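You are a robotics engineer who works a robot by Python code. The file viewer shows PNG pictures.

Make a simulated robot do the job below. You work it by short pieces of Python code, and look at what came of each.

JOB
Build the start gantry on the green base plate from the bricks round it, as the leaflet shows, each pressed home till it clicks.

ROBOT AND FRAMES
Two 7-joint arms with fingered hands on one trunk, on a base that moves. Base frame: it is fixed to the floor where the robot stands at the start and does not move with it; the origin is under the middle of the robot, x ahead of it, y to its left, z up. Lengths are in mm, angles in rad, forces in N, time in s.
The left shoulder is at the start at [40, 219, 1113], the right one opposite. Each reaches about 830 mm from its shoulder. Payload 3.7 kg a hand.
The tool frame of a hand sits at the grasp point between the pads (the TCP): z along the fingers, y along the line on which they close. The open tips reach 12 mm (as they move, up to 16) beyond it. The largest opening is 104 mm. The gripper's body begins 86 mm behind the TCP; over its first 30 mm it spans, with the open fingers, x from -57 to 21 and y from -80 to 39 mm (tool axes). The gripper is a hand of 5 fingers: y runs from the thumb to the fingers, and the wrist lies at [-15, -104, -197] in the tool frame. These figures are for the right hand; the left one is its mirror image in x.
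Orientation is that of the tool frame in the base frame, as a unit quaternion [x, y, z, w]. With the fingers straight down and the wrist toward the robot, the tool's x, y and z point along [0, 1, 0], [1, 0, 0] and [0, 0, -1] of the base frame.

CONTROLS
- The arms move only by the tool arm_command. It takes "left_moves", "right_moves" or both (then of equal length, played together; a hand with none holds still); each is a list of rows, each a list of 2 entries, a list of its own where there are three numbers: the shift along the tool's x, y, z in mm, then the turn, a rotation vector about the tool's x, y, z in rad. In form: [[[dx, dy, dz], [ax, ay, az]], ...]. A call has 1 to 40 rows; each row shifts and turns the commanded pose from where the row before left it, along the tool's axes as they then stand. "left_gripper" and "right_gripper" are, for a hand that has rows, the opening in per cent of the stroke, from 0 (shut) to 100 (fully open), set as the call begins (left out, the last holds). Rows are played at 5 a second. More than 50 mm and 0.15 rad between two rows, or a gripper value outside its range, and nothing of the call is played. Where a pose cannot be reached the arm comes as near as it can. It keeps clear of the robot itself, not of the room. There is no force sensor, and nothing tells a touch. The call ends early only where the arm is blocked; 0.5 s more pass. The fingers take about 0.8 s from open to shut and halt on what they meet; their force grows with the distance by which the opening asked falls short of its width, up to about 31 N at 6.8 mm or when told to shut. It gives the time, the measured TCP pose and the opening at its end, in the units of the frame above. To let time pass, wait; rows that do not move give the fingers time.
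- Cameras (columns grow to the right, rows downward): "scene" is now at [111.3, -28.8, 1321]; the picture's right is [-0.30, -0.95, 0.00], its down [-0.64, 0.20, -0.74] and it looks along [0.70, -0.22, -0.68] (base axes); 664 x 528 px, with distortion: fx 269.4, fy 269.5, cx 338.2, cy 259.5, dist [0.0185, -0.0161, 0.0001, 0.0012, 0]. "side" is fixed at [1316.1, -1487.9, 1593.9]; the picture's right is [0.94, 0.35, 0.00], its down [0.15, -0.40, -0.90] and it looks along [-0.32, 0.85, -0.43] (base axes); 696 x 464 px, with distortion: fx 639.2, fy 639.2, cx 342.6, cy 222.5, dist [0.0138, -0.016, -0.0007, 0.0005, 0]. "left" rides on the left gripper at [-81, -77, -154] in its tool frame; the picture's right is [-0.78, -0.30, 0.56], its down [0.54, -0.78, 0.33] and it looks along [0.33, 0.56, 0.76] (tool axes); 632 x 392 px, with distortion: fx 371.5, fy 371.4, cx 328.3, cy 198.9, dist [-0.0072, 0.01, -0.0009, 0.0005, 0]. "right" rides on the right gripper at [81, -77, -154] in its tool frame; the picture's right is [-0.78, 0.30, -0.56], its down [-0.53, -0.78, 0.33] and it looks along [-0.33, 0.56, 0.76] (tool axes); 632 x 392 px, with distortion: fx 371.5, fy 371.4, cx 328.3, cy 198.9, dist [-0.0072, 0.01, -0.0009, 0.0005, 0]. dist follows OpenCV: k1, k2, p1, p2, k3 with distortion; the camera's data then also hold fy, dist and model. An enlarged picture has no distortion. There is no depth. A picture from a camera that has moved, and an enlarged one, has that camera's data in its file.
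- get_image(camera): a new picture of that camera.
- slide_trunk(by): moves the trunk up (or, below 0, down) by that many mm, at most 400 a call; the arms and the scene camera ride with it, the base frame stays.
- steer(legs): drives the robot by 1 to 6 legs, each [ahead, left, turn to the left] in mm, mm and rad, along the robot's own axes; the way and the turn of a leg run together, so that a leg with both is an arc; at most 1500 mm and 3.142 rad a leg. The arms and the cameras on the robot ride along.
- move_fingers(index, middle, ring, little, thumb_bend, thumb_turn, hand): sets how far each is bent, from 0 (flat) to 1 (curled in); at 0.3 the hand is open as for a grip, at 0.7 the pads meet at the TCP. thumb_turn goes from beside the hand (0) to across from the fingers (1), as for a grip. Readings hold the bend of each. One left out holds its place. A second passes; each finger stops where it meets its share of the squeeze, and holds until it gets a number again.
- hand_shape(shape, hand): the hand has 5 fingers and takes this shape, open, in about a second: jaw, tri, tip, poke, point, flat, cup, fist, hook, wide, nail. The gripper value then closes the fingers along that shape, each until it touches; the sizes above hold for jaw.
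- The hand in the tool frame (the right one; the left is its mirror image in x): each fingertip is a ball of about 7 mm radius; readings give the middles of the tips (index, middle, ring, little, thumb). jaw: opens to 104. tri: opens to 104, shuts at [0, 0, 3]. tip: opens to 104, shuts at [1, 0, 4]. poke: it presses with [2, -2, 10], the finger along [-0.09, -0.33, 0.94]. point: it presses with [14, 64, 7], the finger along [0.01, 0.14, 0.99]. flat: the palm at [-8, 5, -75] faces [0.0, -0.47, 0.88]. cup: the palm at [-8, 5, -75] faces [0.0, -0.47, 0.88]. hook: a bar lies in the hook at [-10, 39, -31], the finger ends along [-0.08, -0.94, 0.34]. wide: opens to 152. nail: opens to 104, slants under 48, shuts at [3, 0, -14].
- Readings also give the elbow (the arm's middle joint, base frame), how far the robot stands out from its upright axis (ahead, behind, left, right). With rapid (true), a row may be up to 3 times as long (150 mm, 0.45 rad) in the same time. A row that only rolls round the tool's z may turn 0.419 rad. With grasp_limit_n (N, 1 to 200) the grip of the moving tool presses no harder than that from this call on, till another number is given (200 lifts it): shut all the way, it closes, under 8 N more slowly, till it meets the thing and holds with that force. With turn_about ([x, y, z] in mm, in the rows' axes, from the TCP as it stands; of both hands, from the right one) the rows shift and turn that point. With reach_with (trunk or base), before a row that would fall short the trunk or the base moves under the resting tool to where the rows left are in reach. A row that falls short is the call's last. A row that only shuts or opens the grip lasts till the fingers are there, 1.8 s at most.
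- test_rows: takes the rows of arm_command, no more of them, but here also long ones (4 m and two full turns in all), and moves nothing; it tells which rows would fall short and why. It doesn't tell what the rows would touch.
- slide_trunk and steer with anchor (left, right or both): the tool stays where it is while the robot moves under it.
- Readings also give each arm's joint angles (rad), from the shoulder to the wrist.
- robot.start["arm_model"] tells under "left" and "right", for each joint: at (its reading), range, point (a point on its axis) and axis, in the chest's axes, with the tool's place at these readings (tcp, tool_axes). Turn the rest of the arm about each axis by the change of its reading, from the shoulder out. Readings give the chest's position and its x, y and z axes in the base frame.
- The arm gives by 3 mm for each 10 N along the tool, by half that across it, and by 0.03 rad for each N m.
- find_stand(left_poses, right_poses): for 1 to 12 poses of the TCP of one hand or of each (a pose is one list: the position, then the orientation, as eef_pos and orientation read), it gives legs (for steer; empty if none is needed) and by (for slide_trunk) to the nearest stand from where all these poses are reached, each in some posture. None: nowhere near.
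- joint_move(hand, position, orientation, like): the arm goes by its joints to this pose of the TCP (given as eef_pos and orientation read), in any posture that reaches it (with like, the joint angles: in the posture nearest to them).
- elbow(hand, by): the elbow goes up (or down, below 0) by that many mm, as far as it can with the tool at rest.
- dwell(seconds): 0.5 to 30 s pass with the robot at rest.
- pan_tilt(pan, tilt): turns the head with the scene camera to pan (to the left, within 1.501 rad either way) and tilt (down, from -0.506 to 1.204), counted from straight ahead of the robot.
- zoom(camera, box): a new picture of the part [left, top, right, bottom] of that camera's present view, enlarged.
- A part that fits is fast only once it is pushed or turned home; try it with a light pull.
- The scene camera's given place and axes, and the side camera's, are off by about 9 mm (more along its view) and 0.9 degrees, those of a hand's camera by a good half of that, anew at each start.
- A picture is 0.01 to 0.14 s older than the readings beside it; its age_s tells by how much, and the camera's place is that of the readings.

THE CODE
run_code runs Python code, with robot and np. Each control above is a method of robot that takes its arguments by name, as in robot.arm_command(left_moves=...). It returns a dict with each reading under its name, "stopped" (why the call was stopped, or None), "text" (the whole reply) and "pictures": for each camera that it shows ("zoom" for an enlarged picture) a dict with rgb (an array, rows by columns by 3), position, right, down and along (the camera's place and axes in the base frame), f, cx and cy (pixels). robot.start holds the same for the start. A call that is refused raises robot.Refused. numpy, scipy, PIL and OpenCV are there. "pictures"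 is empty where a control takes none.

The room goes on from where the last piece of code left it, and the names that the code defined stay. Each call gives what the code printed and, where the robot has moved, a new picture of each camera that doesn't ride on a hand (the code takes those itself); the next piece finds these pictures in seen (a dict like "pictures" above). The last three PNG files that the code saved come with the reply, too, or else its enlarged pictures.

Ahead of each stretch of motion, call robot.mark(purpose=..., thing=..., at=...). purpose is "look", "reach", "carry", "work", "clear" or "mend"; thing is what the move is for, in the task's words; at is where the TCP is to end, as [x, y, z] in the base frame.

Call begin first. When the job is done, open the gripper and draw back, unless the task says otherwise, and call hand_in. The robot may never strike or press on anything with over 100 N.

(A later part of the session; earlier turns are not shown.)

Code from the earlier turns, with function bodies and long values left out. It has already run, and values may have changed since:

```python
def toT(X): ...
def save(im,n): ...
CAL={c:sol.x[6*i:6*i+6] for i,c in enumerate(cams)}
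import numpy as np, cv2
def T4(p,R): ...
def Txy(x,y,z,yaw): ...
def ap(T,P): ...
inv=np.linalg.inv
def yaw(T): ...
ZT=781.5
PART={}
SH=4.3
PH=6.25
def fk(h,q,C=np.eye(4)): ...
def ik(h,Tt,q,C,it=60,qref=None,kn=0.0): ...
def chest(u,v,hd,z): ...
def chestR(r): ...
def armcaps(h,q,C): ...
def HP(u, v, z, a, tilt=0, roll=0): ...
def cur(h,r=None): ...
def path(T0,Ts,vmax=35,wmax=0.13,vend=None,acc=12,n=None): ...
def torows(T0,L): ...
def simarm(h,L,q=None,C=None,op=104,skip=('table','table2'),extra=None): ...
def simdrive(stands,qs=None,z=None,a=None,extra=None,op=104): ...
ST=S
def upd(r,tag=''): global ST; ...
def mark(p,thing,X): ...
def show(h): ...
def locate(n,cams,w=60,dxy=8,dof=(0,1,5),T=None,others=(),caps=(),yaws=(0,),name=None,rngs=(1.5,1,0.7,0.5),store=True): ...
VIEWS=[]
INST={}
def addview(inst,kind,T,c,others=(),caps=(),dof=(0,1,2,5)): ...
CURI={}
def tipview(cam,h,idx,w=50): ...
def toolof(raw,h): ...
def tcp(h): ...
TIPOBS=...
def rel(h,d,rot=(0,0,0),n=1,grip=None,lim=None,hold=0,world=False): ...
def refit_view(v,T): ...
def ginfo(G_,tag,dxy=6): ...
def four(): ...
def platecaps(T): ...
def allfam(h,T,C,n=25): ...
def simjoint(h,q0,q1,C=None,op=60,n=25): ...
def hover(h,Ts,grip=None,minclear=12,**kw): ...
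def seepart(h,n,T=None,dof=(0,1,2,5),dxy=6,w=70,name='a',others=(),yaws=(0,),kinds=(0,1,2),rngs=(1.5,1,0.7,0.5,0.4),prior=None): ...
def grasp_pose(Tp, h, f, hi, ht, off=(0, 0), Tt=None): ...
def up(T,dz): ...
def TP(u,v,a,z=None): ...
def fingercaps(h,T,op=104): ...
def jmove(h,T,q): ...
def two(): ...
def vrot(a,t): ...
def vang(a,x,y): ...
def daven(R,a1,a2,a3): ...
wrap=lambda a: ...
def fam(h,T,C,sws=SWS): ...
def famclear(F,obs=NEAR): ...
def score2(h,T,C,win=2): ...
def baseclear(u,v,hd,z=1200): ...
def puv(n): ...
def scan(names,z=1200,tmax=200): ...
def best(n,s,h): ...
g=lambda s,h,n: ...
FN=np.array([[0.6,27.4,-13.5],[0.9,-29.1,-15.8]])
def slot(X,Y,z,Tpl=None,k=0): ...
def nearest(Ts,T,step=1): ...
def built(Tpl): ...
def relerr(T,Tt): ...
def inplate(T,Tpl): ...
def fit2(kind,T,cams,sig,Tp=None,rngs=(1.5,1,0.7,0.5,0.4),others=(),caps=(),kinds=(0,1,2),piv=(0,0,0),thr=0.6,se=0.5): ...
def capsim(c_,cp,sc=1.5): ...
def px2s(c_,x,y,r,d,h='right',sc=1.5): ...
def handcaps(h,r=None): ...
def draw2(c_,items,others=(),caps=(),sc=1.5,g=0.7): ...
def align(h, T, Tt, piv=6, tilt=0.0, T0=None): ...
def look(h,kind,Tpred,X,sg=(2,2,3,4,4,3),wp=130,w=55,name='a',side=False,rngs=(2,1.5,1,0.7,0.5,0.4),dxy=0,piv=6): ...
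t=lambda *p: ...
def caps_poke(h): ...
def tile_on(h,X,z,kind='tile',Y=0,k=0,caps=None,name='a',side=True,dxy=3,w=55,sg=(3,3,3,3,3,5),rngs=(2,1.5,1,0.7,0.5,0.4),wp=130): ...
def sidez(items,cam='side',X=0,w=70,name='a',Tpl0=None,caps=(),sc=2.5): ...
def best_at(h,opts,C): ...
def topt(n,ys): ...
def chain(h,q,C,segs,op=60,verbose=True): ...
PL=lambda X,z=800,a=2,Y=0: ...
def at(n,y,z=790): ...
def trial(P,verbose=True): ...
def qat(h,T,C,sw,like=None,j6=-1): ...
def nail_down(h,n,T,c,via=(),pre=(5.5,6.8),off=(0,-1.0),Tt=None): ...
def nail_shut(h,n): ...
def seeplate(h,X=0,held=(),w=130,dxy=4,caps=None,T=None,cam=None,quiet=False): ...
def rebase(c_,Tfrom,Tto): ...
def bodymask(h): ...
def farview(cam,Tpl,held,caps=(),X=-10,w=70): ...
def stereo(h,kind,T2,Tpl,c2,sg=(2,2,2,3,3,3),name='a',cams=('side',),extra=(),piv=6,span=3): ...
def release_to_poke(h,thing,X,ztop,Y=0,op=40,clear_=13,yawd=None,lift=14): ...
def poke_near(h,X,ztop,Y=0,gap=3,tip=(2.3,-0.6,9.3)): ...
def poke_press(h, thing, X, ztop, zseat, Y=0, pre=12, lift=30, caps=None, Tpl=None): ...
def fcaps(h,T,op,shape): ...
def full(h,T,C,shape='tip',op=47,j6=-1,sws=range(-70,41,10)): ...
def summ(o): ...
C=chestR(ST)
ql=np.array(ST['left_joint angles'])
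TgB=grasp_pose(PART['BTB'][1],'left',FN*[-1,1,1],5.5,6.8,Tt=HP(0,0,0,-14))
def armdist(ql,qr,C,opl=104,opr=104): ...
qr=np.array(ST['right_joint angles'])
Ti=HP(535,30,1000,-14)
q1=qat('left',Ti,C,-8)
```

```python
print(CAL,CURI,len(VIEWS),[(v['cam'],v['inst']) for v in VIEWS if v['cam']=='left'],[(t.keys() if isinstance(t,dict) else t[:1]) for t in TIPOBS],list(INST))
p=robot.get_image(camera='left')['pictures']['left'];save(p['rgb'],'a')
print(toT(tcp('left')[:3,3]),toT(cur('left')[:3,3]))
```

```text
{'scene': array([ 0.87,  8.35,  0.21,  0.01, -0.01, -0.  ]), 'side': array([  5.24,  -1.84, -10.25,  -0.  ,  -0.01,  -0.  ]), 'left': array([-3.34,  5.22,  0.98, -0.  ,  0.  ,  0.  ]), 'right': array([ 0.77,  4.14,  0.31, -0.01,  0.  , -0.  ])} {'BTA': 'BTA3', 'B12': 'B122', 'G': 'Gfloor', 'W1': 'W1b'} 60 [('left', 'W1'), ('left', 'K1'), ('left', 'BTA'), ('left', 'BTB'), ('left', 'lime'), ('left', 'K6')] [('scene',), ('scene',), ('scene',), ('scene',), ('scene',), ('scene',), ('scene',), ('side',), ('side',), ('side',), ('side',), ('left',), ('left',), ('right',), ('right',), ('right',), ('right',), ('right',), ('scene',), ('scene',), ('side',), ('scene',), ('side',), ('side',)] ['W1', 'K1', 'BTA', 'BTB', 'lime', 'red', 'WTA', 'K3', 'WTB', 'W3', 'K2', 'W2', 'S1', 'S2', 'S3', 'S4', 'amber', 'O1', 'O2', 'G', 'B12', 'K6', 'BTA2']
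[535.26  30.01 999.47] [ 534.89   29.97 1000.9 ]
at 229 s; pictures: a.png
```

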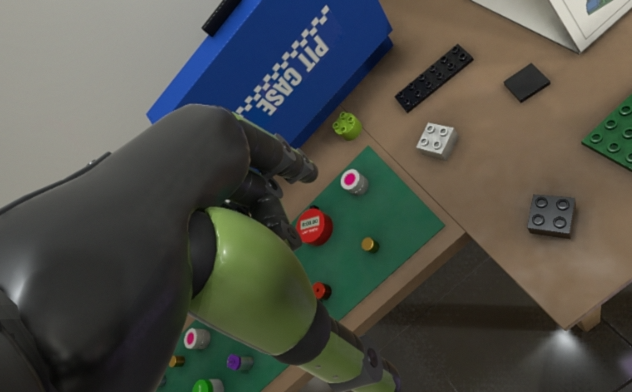

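```python
CURI['G']='Gtable';cp=handcaps('left')
for n in['W1','K1','BTB','K6','lime']:
    print(n,np.round(puv(n),2),end=' -> ');o=locate(n,['left'],w=80 if n=='K6' else 50,dxy=6,caps=cp,store=False);addview(CURI.get(n,n),PART[n][0],o[0][0],o[0][1],caps=cp)
o=locate('G',['left'],w=100,dxy=6,caps=cp,store=False,others=built(PART['G'][1]),name='b');print(puv('G'))
addview('Gtable','green',o[0][0],o[0][1],others=built(o[0][0]),caps=cp)
cpr=caps_poke('right');Tpl,c1=seeplate('right',-16,caps=cpr);addview('Gtable','green',Tpl,c1,others=built(Tpl),caps=cpr)
im,c_=tipview('left','left',[0],40);im2,c2_=tipview('left','left',[4],40);save(np.vstack([im,im2]),'a')
print(TIPOBS[-1][:1],[type(x) for x in TIPOBS[11]],TIPOBS[11][2:])
```

```text
W1 [679.   -72.98  22.16] -> W1 left [677.4  -73.53 780.09] yaw 22.36 [(302, 314, 0.035)]
K1 [537.29 -83.77  34.91] -> K1 left [537.05 -84.55 780.09] yaw 35.48 [(170, 314, 0.152)]
BTB [ 655.22 -175.05  -14.27] -> BTB left [ 655.84 -176.65  780.09] yaw -14.27 [(156, 156, 0.059)]
K6 [ 751.07 -126.9    80.32] -> K6 left [ 751.53 -128.31  780.09] yaw 80.36 [(549, 664, 0.057)]
lime [793.73 -14.53  11.38] -> lime left [793.9  -15.84 780.09] yaw 11.37 [(219, 232, 0.041)]
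G left [ 525.55 -250.58  779.99] yaw -88.58 [(133, 1932, 0.029)]
(np.float64(525.7400160146001), np.float64(-249.0292916302907), np.float64(-88.4649779746613))
plate right [ 526.23 -248.61  778.84] yaw -88.55 tilt [ 0.08 -0.11] [(784, 1277, 0.099)]
left [316.59 193.35] 67.5
left [315.61 337.75] 67.7
('side',) [<class 'str'>, <class 'dict'>, <class 'numpy.ndarray'>, <class 'numpy.ndarray'>, <class 'float'>] (array([ 603.31,  130.71, 1072.46]), array([315., 167.]), 1.4)
at 229 s; pictures: b.png, a.png
```

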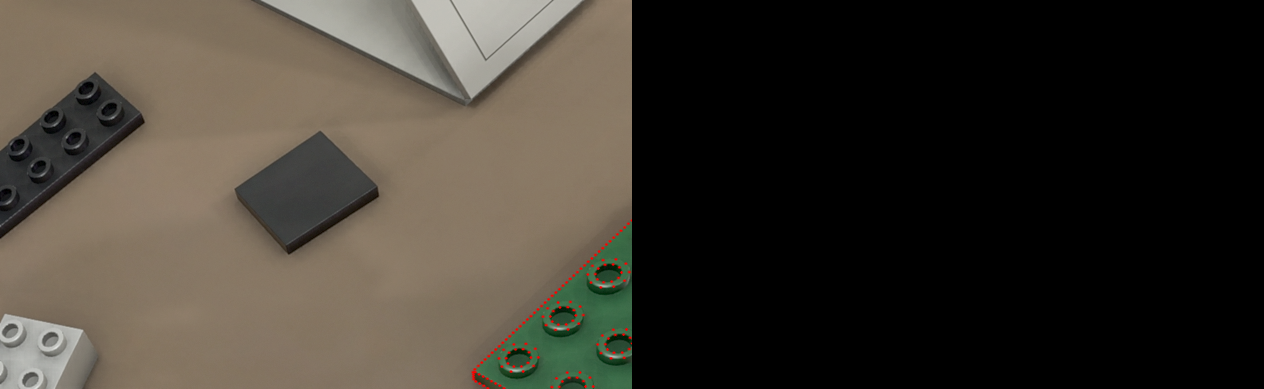

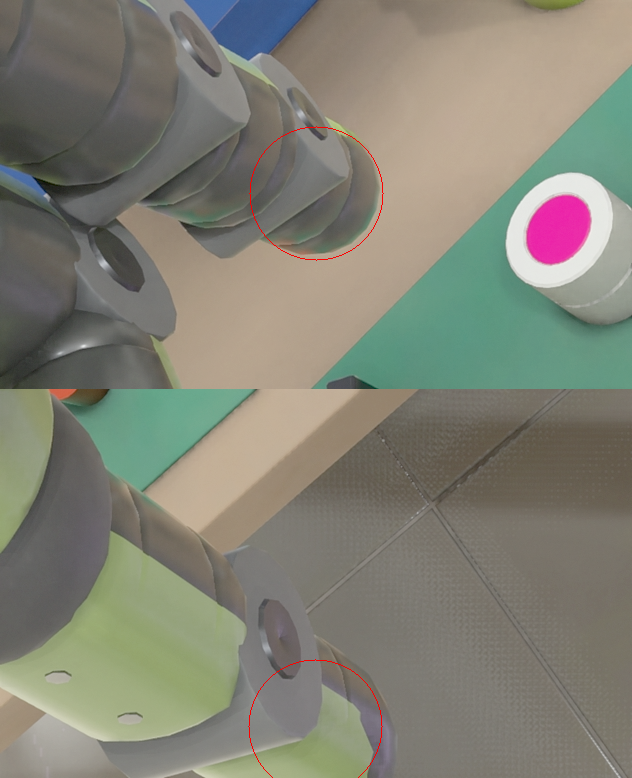

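```python
PART['G'][1]=Txy(Tpl[0,3],Tpl[1,3],ZT,yaw(Tpl))
def plan2(Lw,Rw,delay=(0,0),op=(104,104),**kw):
    T0={h:tcp(h) for h in('left','right')};Ls={'left':[T0['left']]*delay[0]+path(T0['left'],Lw,**kw),'right':[T0['right']]*delay[1]+path(T0['right'],Rw,**kw)}
    n=max(len(x) for x in Ls.values());C=chestR(ST);Qs={}
    for i,h in enumerate(('left','right')):
        Ls[h]=Ls[h]+[Ls[h][-1]]*(n-len(Ls[h]));print(h,n,simarm(h,Ls[h],op=op[i]));q=np.array(ST[h+'_joint angles']);Qs[h]=[]
        for T in Ls[h]: q,e=ik(h,T,q,C,20);Qs[h].append(q)
    print('arms apart',min(armdist(a,b,C,*op) for a,b in zip(Qs['left'],Qs['right'])))
    return {h+'_moves':torows(T0[h],Ls[h]) for h in Ls},Qs
Q1=(150,-480,15);CQ=chest(Q1[0],Q1[1],np.radians(Q1[2]),1226)
Rpre=HP(500,-540,870,40)
mv,Qs=plan2([HP(610,-110,900,-14),up(TgB,55)],[HP(510,-330,860,12),Rpre],delay=(1,0),vmax=35)
qr1=Qs['right'][-1];print('after drive',toT(fk('right',qr1,CQ)[0][:3,3]))
print(simdrive([Q1],qs={'right':qr1,'left':qat('left',HP(480,-90,900,0),chestR(ST),-35)}))
q=chain('right',qr1,CQ,[('WTB',[HP(640,-765,860,70),at('WTB',90,830),at('WTB',90,772)])],op=104)
```

```text
left 12 {'q': array([ 0.99,  0.28, -1.38,  1.35,  0.58, -0.94,  0.78]), 'err': np.float64(0.0), 'margin': np.float64(0.45), 'sw': -21, 'worst': [(25, 'leaf', 'fing', 11), (96, 'lid', 'fing', 11), (100, 'clutter', 'fing', 7)]}
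right 12 {'q': array([-0.43,  1.75, -0.35,  2.14,  0.72, -0.22,  0.66]), 'err': np.float64(0.1), 'margin': np.float64(0.19), 'sw': 36, 'worst': [(58, 'leaf', 'fing', 0), (140, 'supR', 'fing', 10), (142, 'supL', 'fing', 2)]}
arms apart 152
after drive [ 561.17 -726.28  866.68]
([[-10.089971669761123, -223.07797683768163, 0.08242249359309767]], [(39, 'leaf', 'r_fing', 0.75), (78, 'table', 'r_fing', 1.0), (109, 'legFR', 'r_fing', 0.54), (120, 'clutter', 'l_fing', 0.0), (120, 'supR', 'r_fing', 0.5)])
WTB      11 [-1.13  2.55  0.03  1.07  0.8   0.85  0.8 ] err 339.3 mg 0.02 sw 75 [(24, 'leaf', 'palm', 7), (62, 'supR', 'fing', 8)]
at 229 s; pictures: none, as the robot has not moved
```

```python
C=chestR(ST);qr=np.array(ST['right_joint angles'])
for Rpre in[HP(490,-540,880,40),HP(480,-560,880,55)]:
  for sw in(-40,-25,-10):
    qr1=qat('right',Rpre,C,sw);print(sw,qr1.round(2),simjoint('right',qr,qr1,op=30),simdrive([Q1],qs={'right':qr1,'left':qat('left',HP(480,-90,900,0),C,-35)})[1][0])
    q=chain('right',qr1,CQ,[('WTB',[HP(640,-770,865,75),at('WTB',90,830),at('WTB',90,772)])],op=104)
```

```text
-40 [-0.4   0.65  0.43  2.19  1.05 -1.31 -0.42] {'dev': 57, 'lo': array([ 489., -540.,  801.]), 'hi': array([ 522., -235.,  880.]), 'worst': [(0, 'table', 'fing', 10), (45, 'leaf', 'fing', 5)]} (53, 'leaf', 'r_fing', 0.79)
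WTB      12 [ 0.68  0.58 -0.27  0.73  1.28 -1.35 -1.53] err 0.1 mg 0.36 sw -50 [(40, 'leaf', 'fing', 7), (62, 'supR', 'fing', 9)]
-25 [-0.52  0.86  0.37  2.19  1.11 -1.1  -0.3 ] {'dev': 77, 'lo': array([ 480., -540.,  786.]), 'hi': array([ 522., -235.,  880.]), 'worst': [(-15, 'table', 'fing', 10), (46, 'leaf', 'fing', 4)]} (53, 'leaf', 'r_fing', 0.79)
WTB      12 [ 0.7   0.63 -0.41  0.73  1.41 -1.3  -1.52] err 0.1 mg 0.36 sw -42 [(40, 'leaf', 'fing', 7), (62, 'supR', 'fing', 9)]
-10 [-0.66  1.07  0.35  2.19  1.15 -0.88 -0.18] {'dev': 95, 'lo': array([ 471., -540.,  771.]), 'hi': array([ 522., -235.,  880.]), 'worst': [(-26, 'table', 'fing', 8), (46, 'leaf', 'fing', 3)]} (53, 'leaf', 'r_fing', 0.79)
WTB      12 [ 0.72  0.66 -0.52  0.73  1.51 -1.26 -1.52] err 0.0 mg 0.36 sw -36 [(40, 'leaf', 'fing', 7), (62, 'supR', 'fing', 9)]
-40 [-0.38  0.67  0.5   2.08  1.26 -1.42 -0.76] {'dev': 69, 'lo': array([ 476., -560.,  791.]), 'hi': array([ 522., -235.,  880.]), 'worst': [(-14, 'table', 'fing', 10), (45, 'leaf', 'fing', 6)]} (67, 'leaf', 'r_fing', 0.71)
WTB      10 [ 0.67  0.57 -0.22  0.73  1.24 -1.36 -1.54] err 0.1 mg 0.49 sw -52 [(39, 'leaf', 'fing', 5), (62, 'supR', 'fing', 7)]
-25 [-0.52  0.87  0.45  2.08  1.36 -1.2  -0.7 ] {'dev': 90, 'lo': array([ 463., -560.,  774.]), 'hi': array([ 522., -235.,  880.]), 'worst': [(-27, 'table', 'fing', 13), (48, 'leaf', 'fing', 3)]} (67, 'leaf', 'r_fing', 0.71)
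WTB      10 [ 0.69  0.62 -0.38  0.73  1.38 -1.31 -1.52] err 0.1 mg 0.49 sw -43 [(39, 'leaf', 'fing', 5), (62, 'supR', 'fing', 7)]
-10 [-0.68  1.06  0.44  2.08  1.46 -0.96 -0.66] {'dev': 112, 'lo': array([ 448., -560.,  759.]), 'hi': array([ 522., -235.,  880.]), 'worst': [(-26, 'table', 'fing', 7), (49, 'leaf', 'fing', 2)]} (67, 'leaf', 'r_fing', 0.71)
WTB      10 [ 0.71  0.66 -0.51  0.73  1.49 -1.26 -1.52] err 0.1 mg 0.49 sw -36 [(39, 'leaf', 'fing', 5), (62, 'supR', 'fing', 7)]
at 229 s; pictures: none, as the robot has not moved
```

```python
ql_park=qat('left',HP(480,-90,900,0),C,-35)
for Rpre,Q in[(HP(500,-450,845,0),(190,-660,35)),(HP(500,-450,845,20),(190,-660,35)),(HP(500,-450,845,20),(170,-600,15)),(HP(490,-470,845,30),(170,-600,15)),(HP(500,-470,845,10),(170,-560,10))]:
    CQ=chest(Q[0],Q[1],np.radians(Q[2]),1226);print(Q)
    q=chain('right',qr,C,[('ret',[Rpre])]);Tq=fk('right',q,CQ)[0];print('  after',toT(Tq[:3,3]),simdrive([Q],qs={'right':q,'left':ql_park})[1][:2])
    q=chain('right',q,CQ,[('WTB',[HP(540,-700,850,55),HP(650,-770,855,75),at('WTB',90,830),at('WTB',90,772)])],op=104)
```

```text
(190, -660, 35)
ret      8 [-0.13  0.84 -0.41  2.32  0.16 -1.35  0.99] err 0.0 mg 0.19 sw -32 [(60, 'leaf', 'fing', 0), (145, 'supL', 'fing', 2)]
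  after [ 622.98 -668.97  841.81] [(-14, 'leaf', 'r_fing', 0.79), (34, 'legFR', 'base', 1.0)]
WTB      15 [-1.13  2.31  0.14  1.54  1.1   0.4   0.48] err 204.7 mg 0.02 sw 62 [(-10, 'leaf', 'fing', 0), (62, 'supR', 'fing', 12)]
(190, -660, 35)
ret      8 [-0.12  1.05 -0.42  2.28  0.4  -1.04  0.76] err 0.1 mg 0.23 sw -16 [(59, 'leaf', 'fing', 0), (144, 'supL', 'fing', 2)]
  after [ 622.98 -668.97  841.81] [(-15, 'leaf', 'r_fing', 0.88), (34, 'legFR', 'base', 1.0)]
WTB      14 [-1.13  2.3   0.14  1.54  1.09  0.4   0.49] err 205.2 mg 0.02 sw 62 [(-14, 'leaf', 'fing', 0), (62, 'supR', 'fing', 11)]
(170, -600, 15)
ret      8 [-0.12  1.05 -0.42  2.28  0.4  -1.04  0.76] err 0.1 mg 0.23 sw -16 [(59, 'leaf', 'fing', 0), (144, 'supL', 'fing', 2)]
  after [ 573.8  -756.52  841.81] [(22, 'leaf', 'r_fing', 0.71), (53, 'table', 'r_fing', 0.96)]
WTB      15 [ 0.72  0.63 -0.81  1.02  1.53 -1.04 -1.16] err 0.1 mg 0.18 sw -27 [(34, 'leaf', 'fing', 6), (62, 'supR', 'fing', 12)]
(170, -600, 15)
ret      9 [-0.19  1.24 -0.41  2.26  0.53 -0.79  0.65] err 0.1 mg 0.23 sw 0 [(60, 'leaf', 'fing', 0), (146, 'supL', 'fing', 1)]
  after [ 565.48 -777.28  841.77] [(32, 'leaf', 'r_fing', 0.62), (53, 'table', 'r_fing', 0.88)]
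WTB      14 [ 0.72  0.63 -0.8   1.02  1.52 -1.05 -1.16] err 0.1 mg 0.21 sw -28 [(34, 'leaf', 'fing', 5), (62, 'supR', 'fing', 11)]
(170, -560, 10)
ret      9 [-0.2   1.02 -0.35  2.3   0.31 -1.12  0.9 ] err 0.0 mg 0.21 sw -17 [(59, 'leaf', 'fing', 0), (144, 'supL', 'fing', 2)]
  after [ 558.53 -771.12  841.78] [(32, 'leaf', 'r_fing', 0.58), (53, 'table', 'r_fing', 0.96)]
WTB      17 [ 0.79  0.56 -0.82  0.88  1.55 -1.11 -1.3 ] err 0.1 mg 0.19 sw -30 [(34, 'leaf', 'fing', 8), (62, 'supR', 'fing', 14)]
at 229 s; pictures: none, as the robot has not moved
```

```python
Rpre=HP(480,-490,845,12);Q1=(170,-555,12);CQ=chest(Q1[0],Q1[1],np.radians(Q1[2]),1226)
mv,Qs=plan2([HP(610,-110,900,-14),up(TgB,55)],[Rpre],delay=(0,0),vmax=35)
q=Qs['right'][-1];print('  after',toT(fk('right',q,CQ)[0][:3,3]),simdrive([Q1],qs={'right':q,'left':ql_park})[1][:2])
chain('right',q,CQ,[('WTB',[HP(650,-775,855,65),at('WTB',90,830),at('WTB',90,772)])],op=104)
ql2=chain('left',Qs['left'][-1],C,[('BTB',[TgB]),('plate',[up(TgB,45),HP(600,-190,825,-5),PL(16,825),PL(16,785)])])
print(armdist(ql2,q,C,40,20),armdist(chain('left',ql2,C,[('up',[PL(16,840)])]),q,C,40,20))
print([(n,r) for n,a,b,r in armcaps('left',ql2,C)])
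```

```text
left 11 {'q': array([ 0.99,  0.28, -1.38,  1.35,  0.58, -0.94,  0.78]), 'err': np.float64(0.0), 'margin': np.float64(0.46), 'sw': -21, 'worst': [(25, 'leaf', 'fing', 10), (96, 'lid', 'fing', 10), (100, 'clutter', 'fing', 6)]}
right 11 {'q': array([-0.36,  1.16, -0.27,  2.34,  0.3 , -0.99,  0.98]), 'err': np.float64(0.1), 'margin': np.float64(0.17), 'sw': -5, 'worst': [(56, 'leaf', 'fing', 0), (147, 'supL', 'fing', 1), (169, 'legFL', 'fing', 0)]}
arms apart 139
  after [ 546.27 -773.02  841.72] [(47, 'leaf', 'r_fing', 0.58), (53, 'table', 'r_fing', 0.92)]
WTB      15 [ 0.74  0.6  -0.74  0.93  1.52 -1.13 -1.29] err 0.0 mg 0.18 sw -31 [(42, 'leaf', 'fing', 10), (62, 'supR', 'fing', 12)]
BTB      4 [ 0.92  0.23 -1.41  1.19  0.52 -0.81  0.78] err 0.0 mg 0.63 sw -21 [(26, 'leaf', 'fing', 0), (92, 'legFL', 'fing', 3)]
plate    9 [ 0.75  0.13 -1.49  1.6   0.13 -1.4   1.36] err 0.0 mg 0.52 sw -35 [(22, 'leaf', 'fing', 3), (97, 'legFL', 'fing', 0)]
up       4 [ 0.82  0.13 -1.43  1.73  0.2  -1.54  1.33] err 0.0 mg 0.47 sw -34 [(52, 'leaf', 'fing', 0), (137, 'legFL', 'fing', 0)]
52 41
[('sh', 78), ('up', 58), ('up', 52), ('elb', 58), ('fore', 50), ('fore', 48), ('wr', 44), ('wr', 42), ('palm', 38), ('palm', 22), ('cam', 24), ('cam', 12)]
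at 229 s; pictures: none, as the robot has not moved
```

```python
Rpre=HP(485,-505,845,12)
mv,Qs=plan2([HP(610,-110,900,-14),up(TgB,55)],[Rpre],delay=(0,0),vmax=35)
upd(robot.arm_command(**mv),'go');show('left');show('right')
T,c,G=seepart('left','BTB',dof=(0,1,5),w=70);addview('BTB','tile',T,c,caps=handcaps('left'))
Tz,st,sd=fit2('tile',T,[c],(3,3,5,0.01,0.01,3),caps=handcaps('left'));print(toT(Tz[:3,3]),st,sd)
```

```text
left 11 {'q': array([ 0.99,  0.28, -1.38,  1.35,  0.58, -0.94,  0.78]), 'err': np.float64(0.0), 'margin': np.float64(0.46), 'sw': -21, 'worst': [(25, 'leaf', 'fing', 10), (96, 'lid', 'fing', 10), (100, 'clutter', 'fing', 6)]}
right 11 {'q': array([-0.42,  1.21, -0.22,  2.31,  0.33, -0.92,  0.99]), 'err': np.float64(0.1), 'margin': np.float64(0.19), 'sw': 0, 'worst': [(56, 'leaf', 'fing', 0), (146, 'supL', 'fing', 1), (167, 'supR', 'fing', 9)]}
arms apart 142
left tcp [ 658.05 -176.16  824.1 ] ypr [-14.65  -0.93   0.5 ] w 103.9 elbow [ 354.42   73.05 1065.3 ] q [ 1.    0.28 -1.4   1.36  0.57 -0.95  0.8 ] chest [ 111.2  -264.7    10.27] 1227.3 t 232.4
right tcp [ 485.78 -505.8   844.7 ] ypr [11.9   0.2  -0.11] w 0.0 elbow [ 208.41 -764.83 1111.3 ] q [-0.42  1.2  -0.2   2.33  0.34 -0.96  0.96] chest [ 111.2  -264.7    10.27] 1227.3 t 232.4
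BTB left [ 656.06 -175.75  780.09] yaw -14.39 tilt [0. 0.] [(154, 156, 0.06)] tips in part [ 60.36  -0.47  42.21 -57.81   0.99  40.21]
[ 656.21 -175.67  779.81] [(155, 156, 0.055)] [0.25 0.24 0.59 0.01 0.01 0.3 ]
at 232 s; pictures: scene, side, a.png
```

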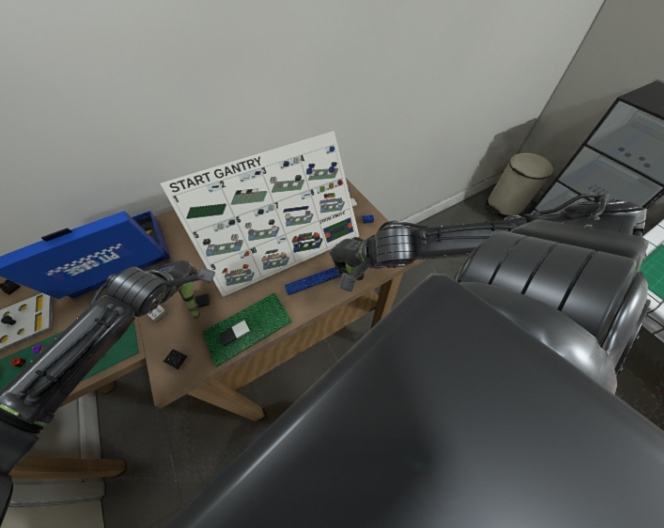

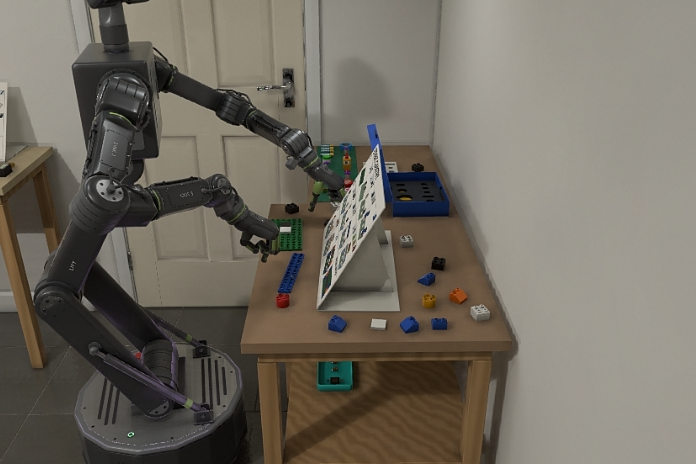

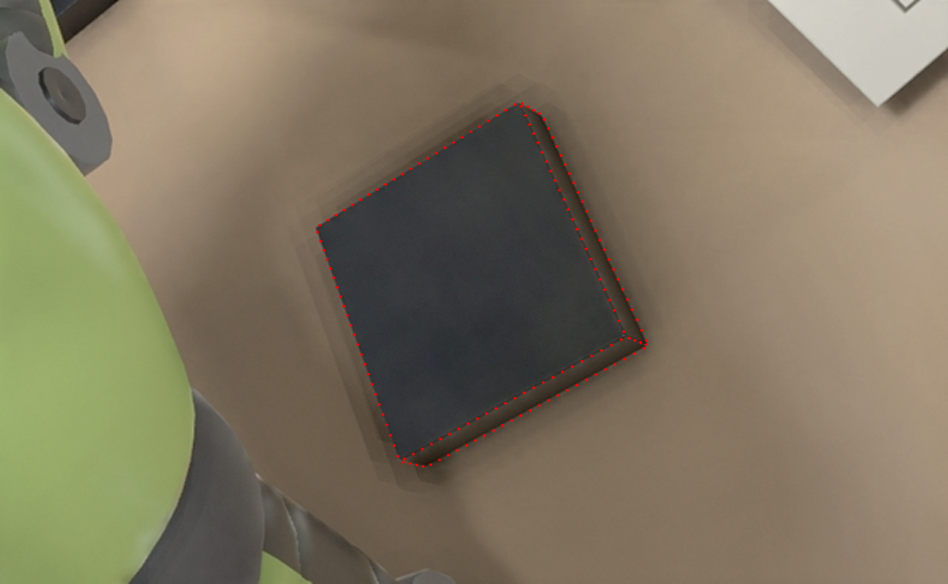

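```python
T2,c2,G2=nail_down('left','BTB',T,c);addview('BTB','tile',T2,c2,caps=handcaps('left'))
```

```text
6 {'q': array([ 0.93,  0.24, -1.42,  1.2 ,  0.53, -0.81,  0.78]), 'err': np.float64(0.1), 'margin': np.float64(0.64), 'sw': -20, 'worst': [(24, 'leaf', 'fing', 0), (92, 'legFL', 'fing', 5), (97, 'lid', 'fing', 0)]}
left tcp [ 655.02 -171.51  776.3 ] ypr [-14.57  -0.89   0.02] w 41.0 elbow [ 346.06   65.84 1042.4 ] q [ 0.93  0.26 -1.41  1.24  0.53 -0.83  0.78] chest [ 111.11 -264.66   10.28] 1227.3 t 234.7
[ -1.1  28.4 -13.6  -1.  -28.7 -14.8] cmd [ 656.35 -175.05  771.6 ] cam [ 653.72 -172.5   773.44]
BTB left [ 654.07 -176.86  780.09] yaw -14.15 tilt [0. 0.] [(120, 156, 0.087)] tips in part [ 26.76   2.83   7.41 -30.35   3.4    7.69]
at 235 s; pictures: scene, side, a.png
```

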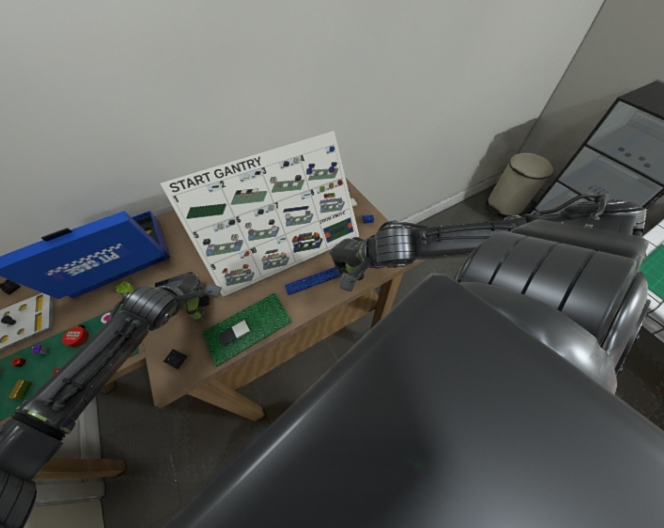

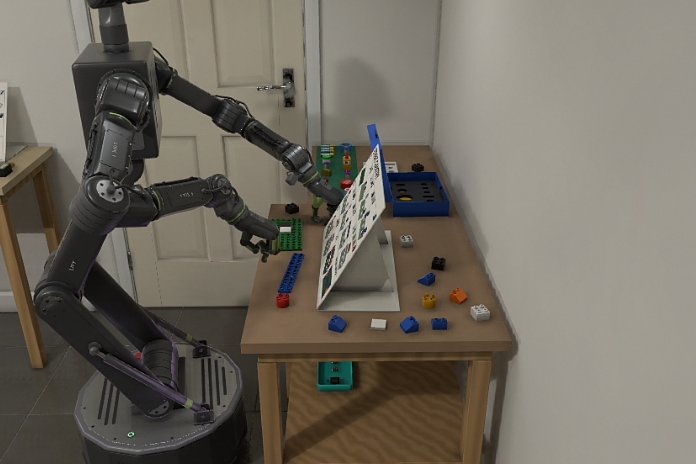

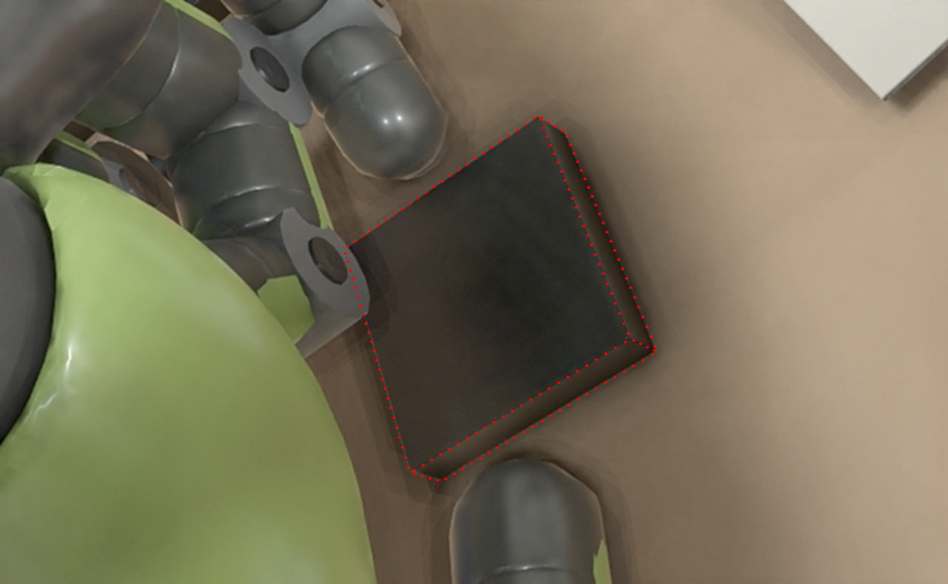

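```python
d=T2[:3,:3]@[0.8,-1.7,0]
rel('left',d,world=True,grip=0,lim=5,hold=4);print('w',ST['left_gripper_width'],np.array(ST['left_fingertips'])[[0,4]].ravel())
T2,c2,Gp=seepart('left','BTB',dof=(0,1,5),dxy=3,w=70)
```

```text
w 25.6 [ -1.9  19.8 -12.8  -2.5 -22.5 -15. ]
BTB left [ 652.29 -176.88  780.09] yaw -14.89 tilt [0. 0.] [(114, 119, 0.056)] tips in part [ 21.08   0.85   7.62 -21.24   0.14   9.16]
at 236 s; pictures: scene, side, a.png
```

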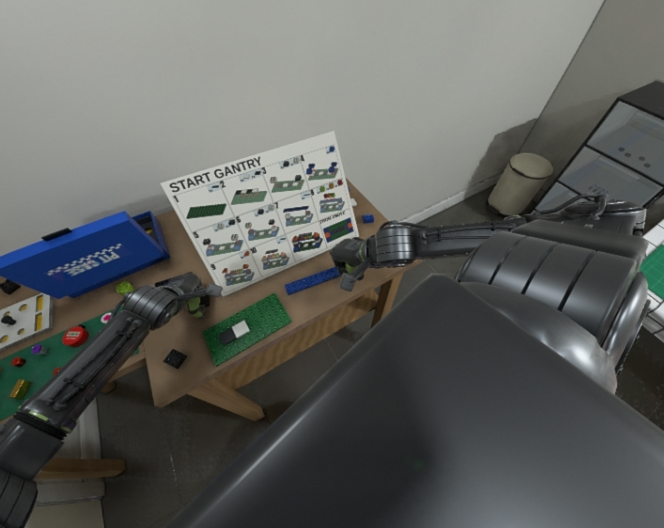

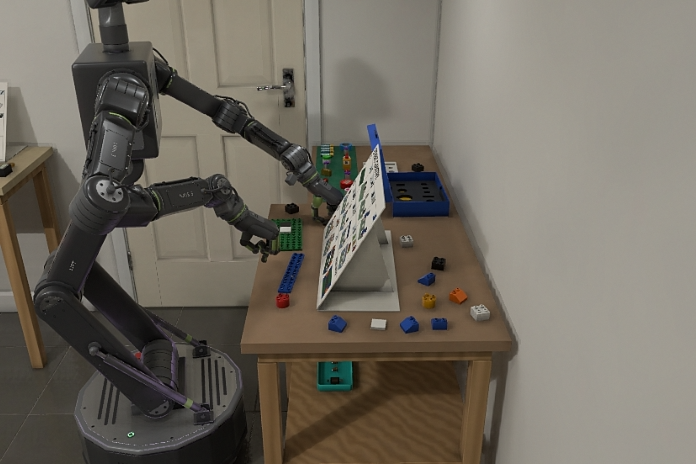

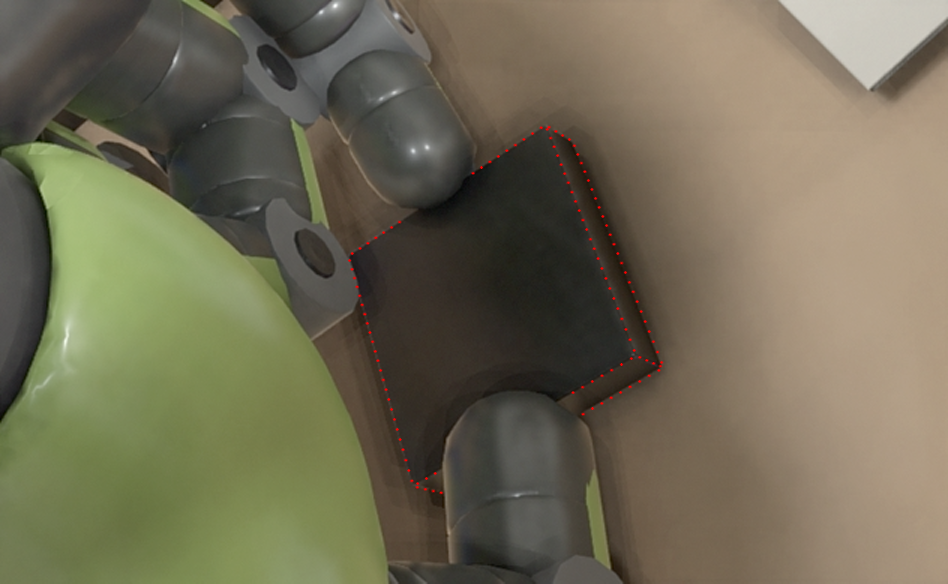

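```python
T0=toolof(c2['raw'],'left');Tt=nearest(slot(17,0,PH),T0@Gp);Th=up(Tt,SH+11)@inv(Gp)
mark('carry','black tile',(Tt@inv(Gp))[:3,3])
L=path(T0,[up(T0,16)],vmax=8,acc=8,vend=8)+path(up(T0,16),[up(T0,40),HP(570,-180,822,-8),up(Th,18),Th],vmax=25,acc=7);sa=simarm('left',L,op=40);print(len(L),sa)
assert sa['err']<2 and sa['margin']>0.1 and sa['worst'][0][0]>15
upd(robot.arm_command(left_moves=torows(T0,L)),'go');show('left')
T2,Tpl,c2=look('left','tile',tcp('left')@Gp,16,sg=(2,2,1.2,6,6,3),dxy=4,rngs=(3,2.5,1.5,1,0.7,0.5,0.4),name='b')
bmr=bodymask('right')
T3=stereo('left','tile',T2,Tpl,c2,extra=bmr)
```

```text
15 {'q': array([ 0.76,  0.15, -1.47,  1.65,  0.13, -1.42,  1.34]), 'err': np.float64(0.1), 'margin': np.float64(0.54), 'sw': -35, 'worst': [(25, 'leaf', 'fing', 3), (94, 'legFL', 'fing', 0), (101, 'lid', 'fing', 4)]}
left tcp [ 529.46 -262.28  797.1 ] ypr [ 1.58 -1.05 -0.14] w 25.6 elbow [ 323.75   28.48 1002.5 ] q [ 0.77  0.15 -1.48  1.66  0.14 -1.42  1.35] chest [ 111.48 -264.82   10.28] 1226.7 t 239.7
plate left [ 525.35 -249.66  781.62] yaw -88.66 tilt [-0.16 -0.14] [(756, 1209, 0.067)]
tile [(120, 124, 0.027)] in plate [14.83  2.29 19.79  0.2  10.35  0.77] tips in plate [ 14.6  23.8  29.6  15.1 -18.8  29.2]
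side plate [(574, 722, 0.145)]
stereo [14.57  2.58 19.27  0.2  10.35  0.77] [(123, 0.6), (121, 0.5), (76, 0.2), (70, 1.0), (57, 2.9), (57, -3.2), (52, -2.2)]
at 240 s; pictures: scene, side, b.png, a.png
```

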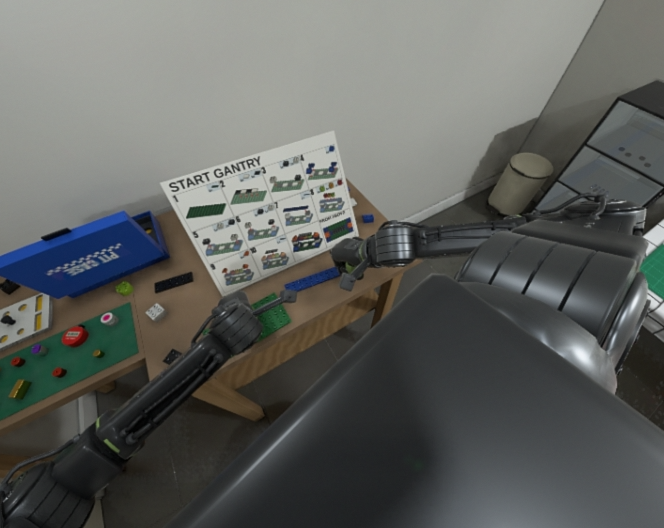

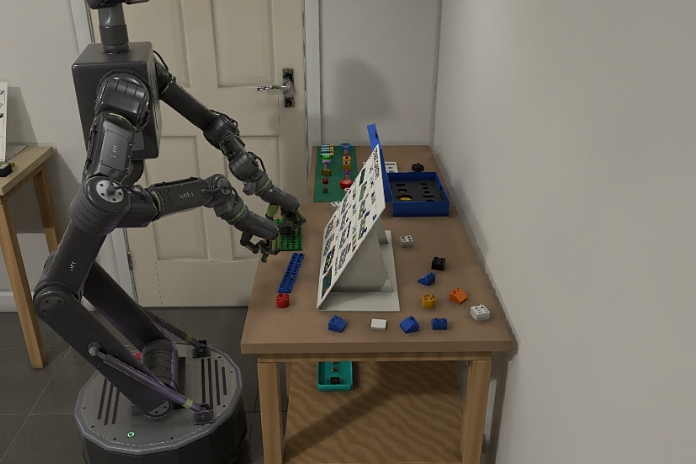

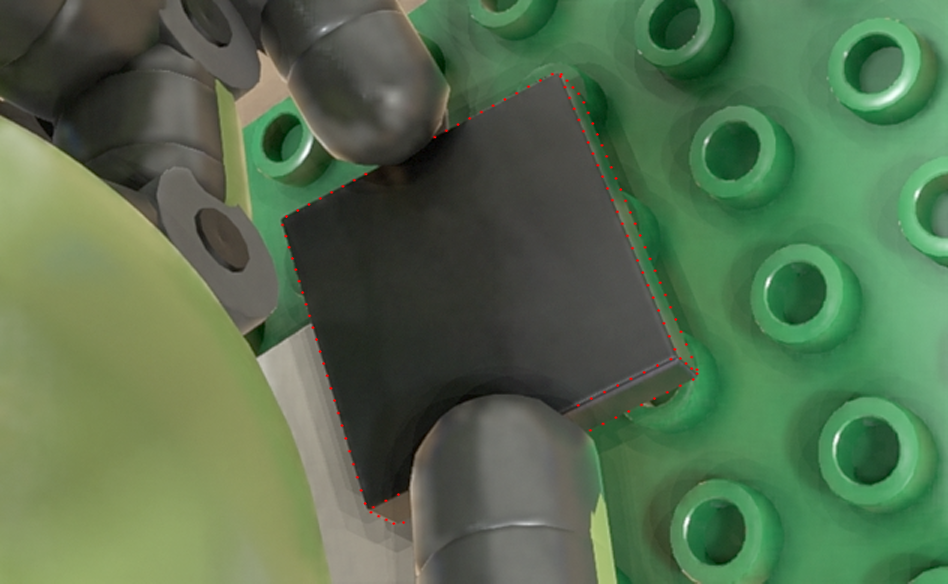

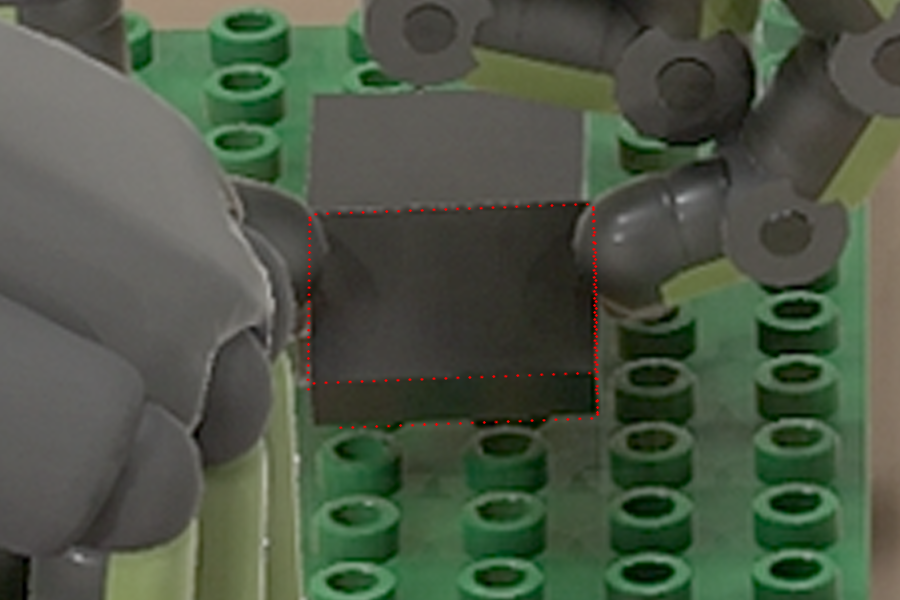

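```python
PART['G'][1]=Tpl
def settle(h,kind,T3,Tpl,X,Y,z,tilt=0.6,piv=6,k=0,step=1):
    T0=tcp(h);Tt=nearest(slot(X,Y,z,Tpl,k),T3,step);Tn=align(h,T3,Tt,tilt=tilt,T0=T0,piv=piv);print('move',relerr(Tn,T0));Gt=inv(T0)@T3
    dz=ap(T3,[0,0,piv])[2]-ap(Tt,[0,0,piv])[2]
    L=path(T0,[up(Tn,min(dz*0.7,5))],vmax=4,wmax=0.06,acc=4)+[up(Tn,min(dz*0.35,2.5)),Tn]
    upd(robot.arm_command(**{h+'_moves':torows(T0,L)}),'go');show(h)
    Tq=tcp(h)@Gt;p=ap(Tq,[0,0,piv]);return T4(p-Tt[:3,:3]@[0,0,piv],Tt[:3,:3])
Tq=settle('left','tile',T3,Tpl,16.15,0,9.8,tilt=0.65)
T2,Tpl,c2=look('left','tile',Tq,16,sg=(2,2,1.2,3,6,3),name='b')
T3=stereo('left','tile',T2,Tpl,c2,extra=bmr)
```

```text
move [-1.65 -2.74  9.62  0.14 -6.74  0.63]
left tcp [ 526.35 -263.47  786.3 ] ypr [ 1.24 -0.77 -6.47] w 25.8 elbow [306.5   45.21 995.6 ] q [ 0.73  0.21 -1.45  1.68  0.13 -1.29  1.38] chest [ 111.51 -264.72   10.28] 1226.8 t 240.9
plate left [ 526.01 -250.39  781.95] yaw -88.70 tilt [-0.09 -0.  ] [(734, 1130, 0.072)]
tile [(116, 119, 0.039)] in plate [15.83  0.35  9.93  1.24  1.81 -0.68] tips in plate [ 14.8  20.6  19.2  14.4 -20.7  20. ]
side plate [(460, 563, 0.138)]
stereo [15.97  0.15 10.31  1.24  1.81 -0.68] [(154, -0.5), (152, -0.5), (91, 1.8), (78, 1.3), (67, 2.4), (62, -3.4), (40, -1.7)]
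at 241 s; pictures: scene, side, b.png, a.png
```

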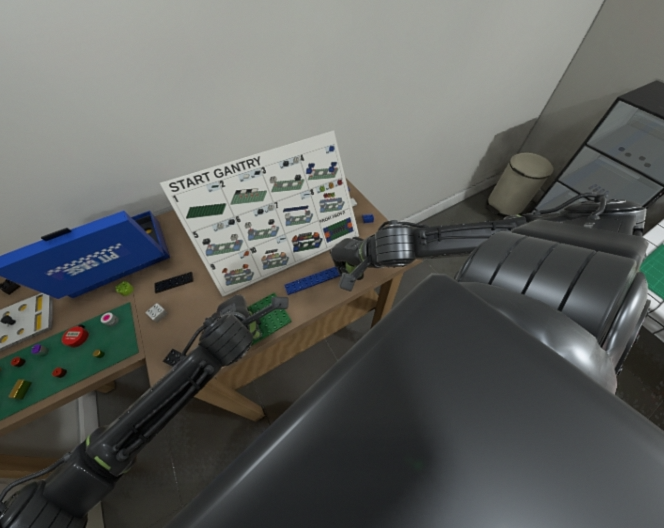

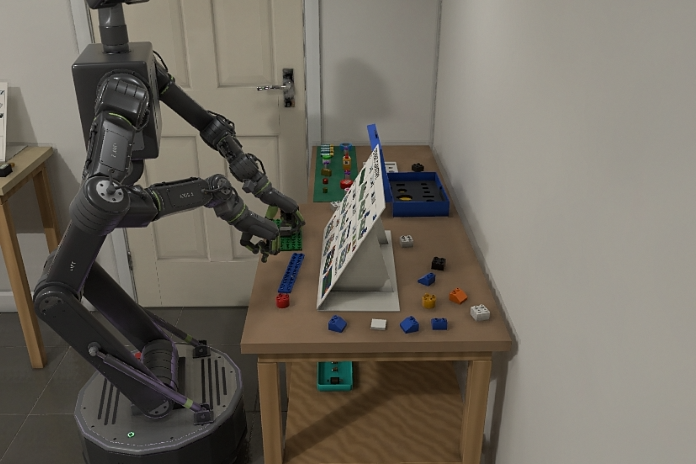

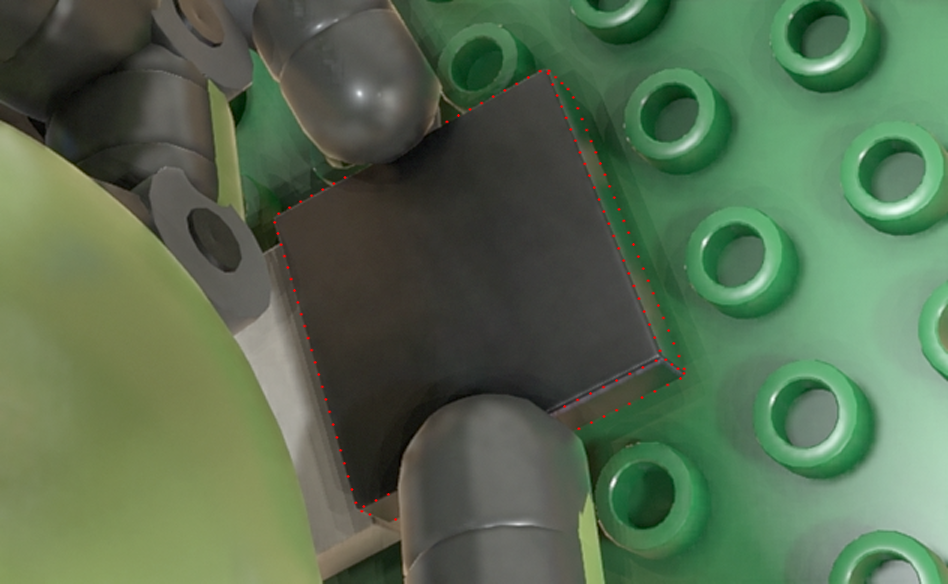

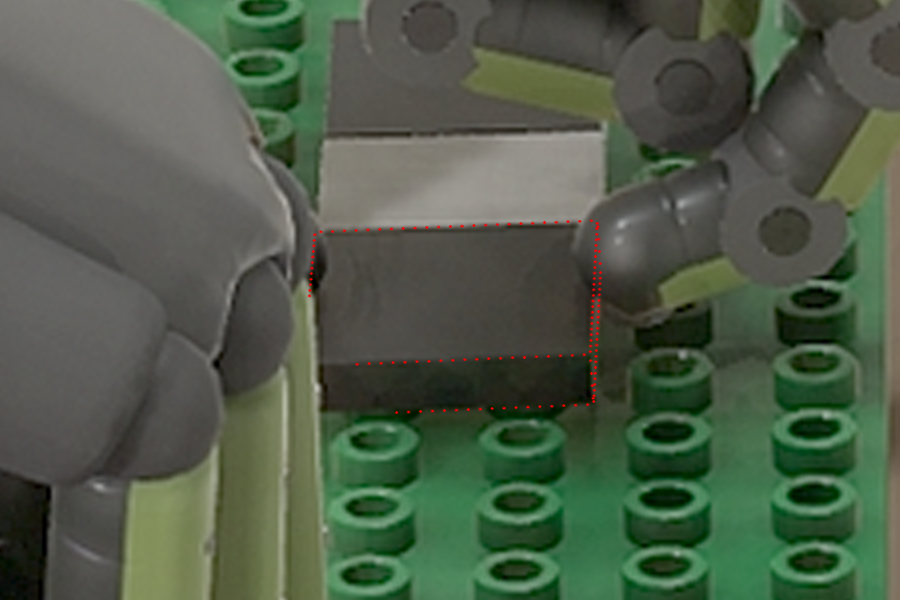

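```python
PART['G'][1]=Tpl
def poke_press(h,thing,X,ztop,zseat,Y=0,pre=12,lift=30,Tpl=None,comp=0.17,after=()):
    s=1 if h=='right' else -1;Tpl=PART['G'][1] if Tpl is None else Tpl
    T0=tcp(h);R=T0[:3,:3];tip=np.array([2.1*s,-0.5,9.3]);print('tip in plate',ap(inv(Tpl)@T0,tip))
    at_=lambda z,dy=0:T4(ap(Tpl,[X,Y,z])-R@(tip+[0,dy,0]),R)
    Tb=at_(zseat+1.3-pre,comp*pre);mark('work',thing,at_(zseat)[:3,3])
    L=path(T0,[at_(ztop+3),at_(ztop),Tb],vmax=4.5,acc=3)+[Tb]
    if lift: L+=path(Tb,[at_(zseat+2),at_(zseat+lift)]+list(after),vmax=16,acc=6)
    upd(robot.arm_command(**{h+'_moves':torows(T0,L),h+'_gripper':0}),'go');show(h)
release_to_poke('left','black tile',16,16.4,yawd=1.3)
T3,Tpl,c2=tile_on('left',16,10.0,side=False,name='b')
T4_=stereo('left','tile',T3,Tpl,c2,extra=bmr)
```

```text
left tcp [ 526.27 -260.83  820.4 ] ypr [ 1.58  0.19 -0.12] w 0.0 elbow [ 328.34   31.64 1011.4 ] q [ 0.81  0.16 -1.46  1.72  0.2  -1.5   1.34] chest [ 111.51 -264.72   10.28] 1226.4 t 244.6
[-2.4, 3.9, 3.9]
plate left [ 525.18 -249.    780.26] yaw -88.63 tilt [-0.12 -0.18] [(833, 1250, 0.071)]
tile [(117, 128, 0.027)] in plate [15.84  0.13  9.87  1.   -0.11 -0.26] tips [15.5  4.3 35.4 24.7 -0.5 77.4] tcp [13.1   0.38 39.34]
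side plate [(703, 864, 0.129)]
stereo [15.88  0.08  9.98  1.   -0.11 -0.26] [(107, -0.1), (104, 0.0), (83, 0.3), (69, 2.6), (59, -2.5), (58, -1.9), (52, 1.7)]
at 245 s; pictures: scene, side, b.png, a.png
```

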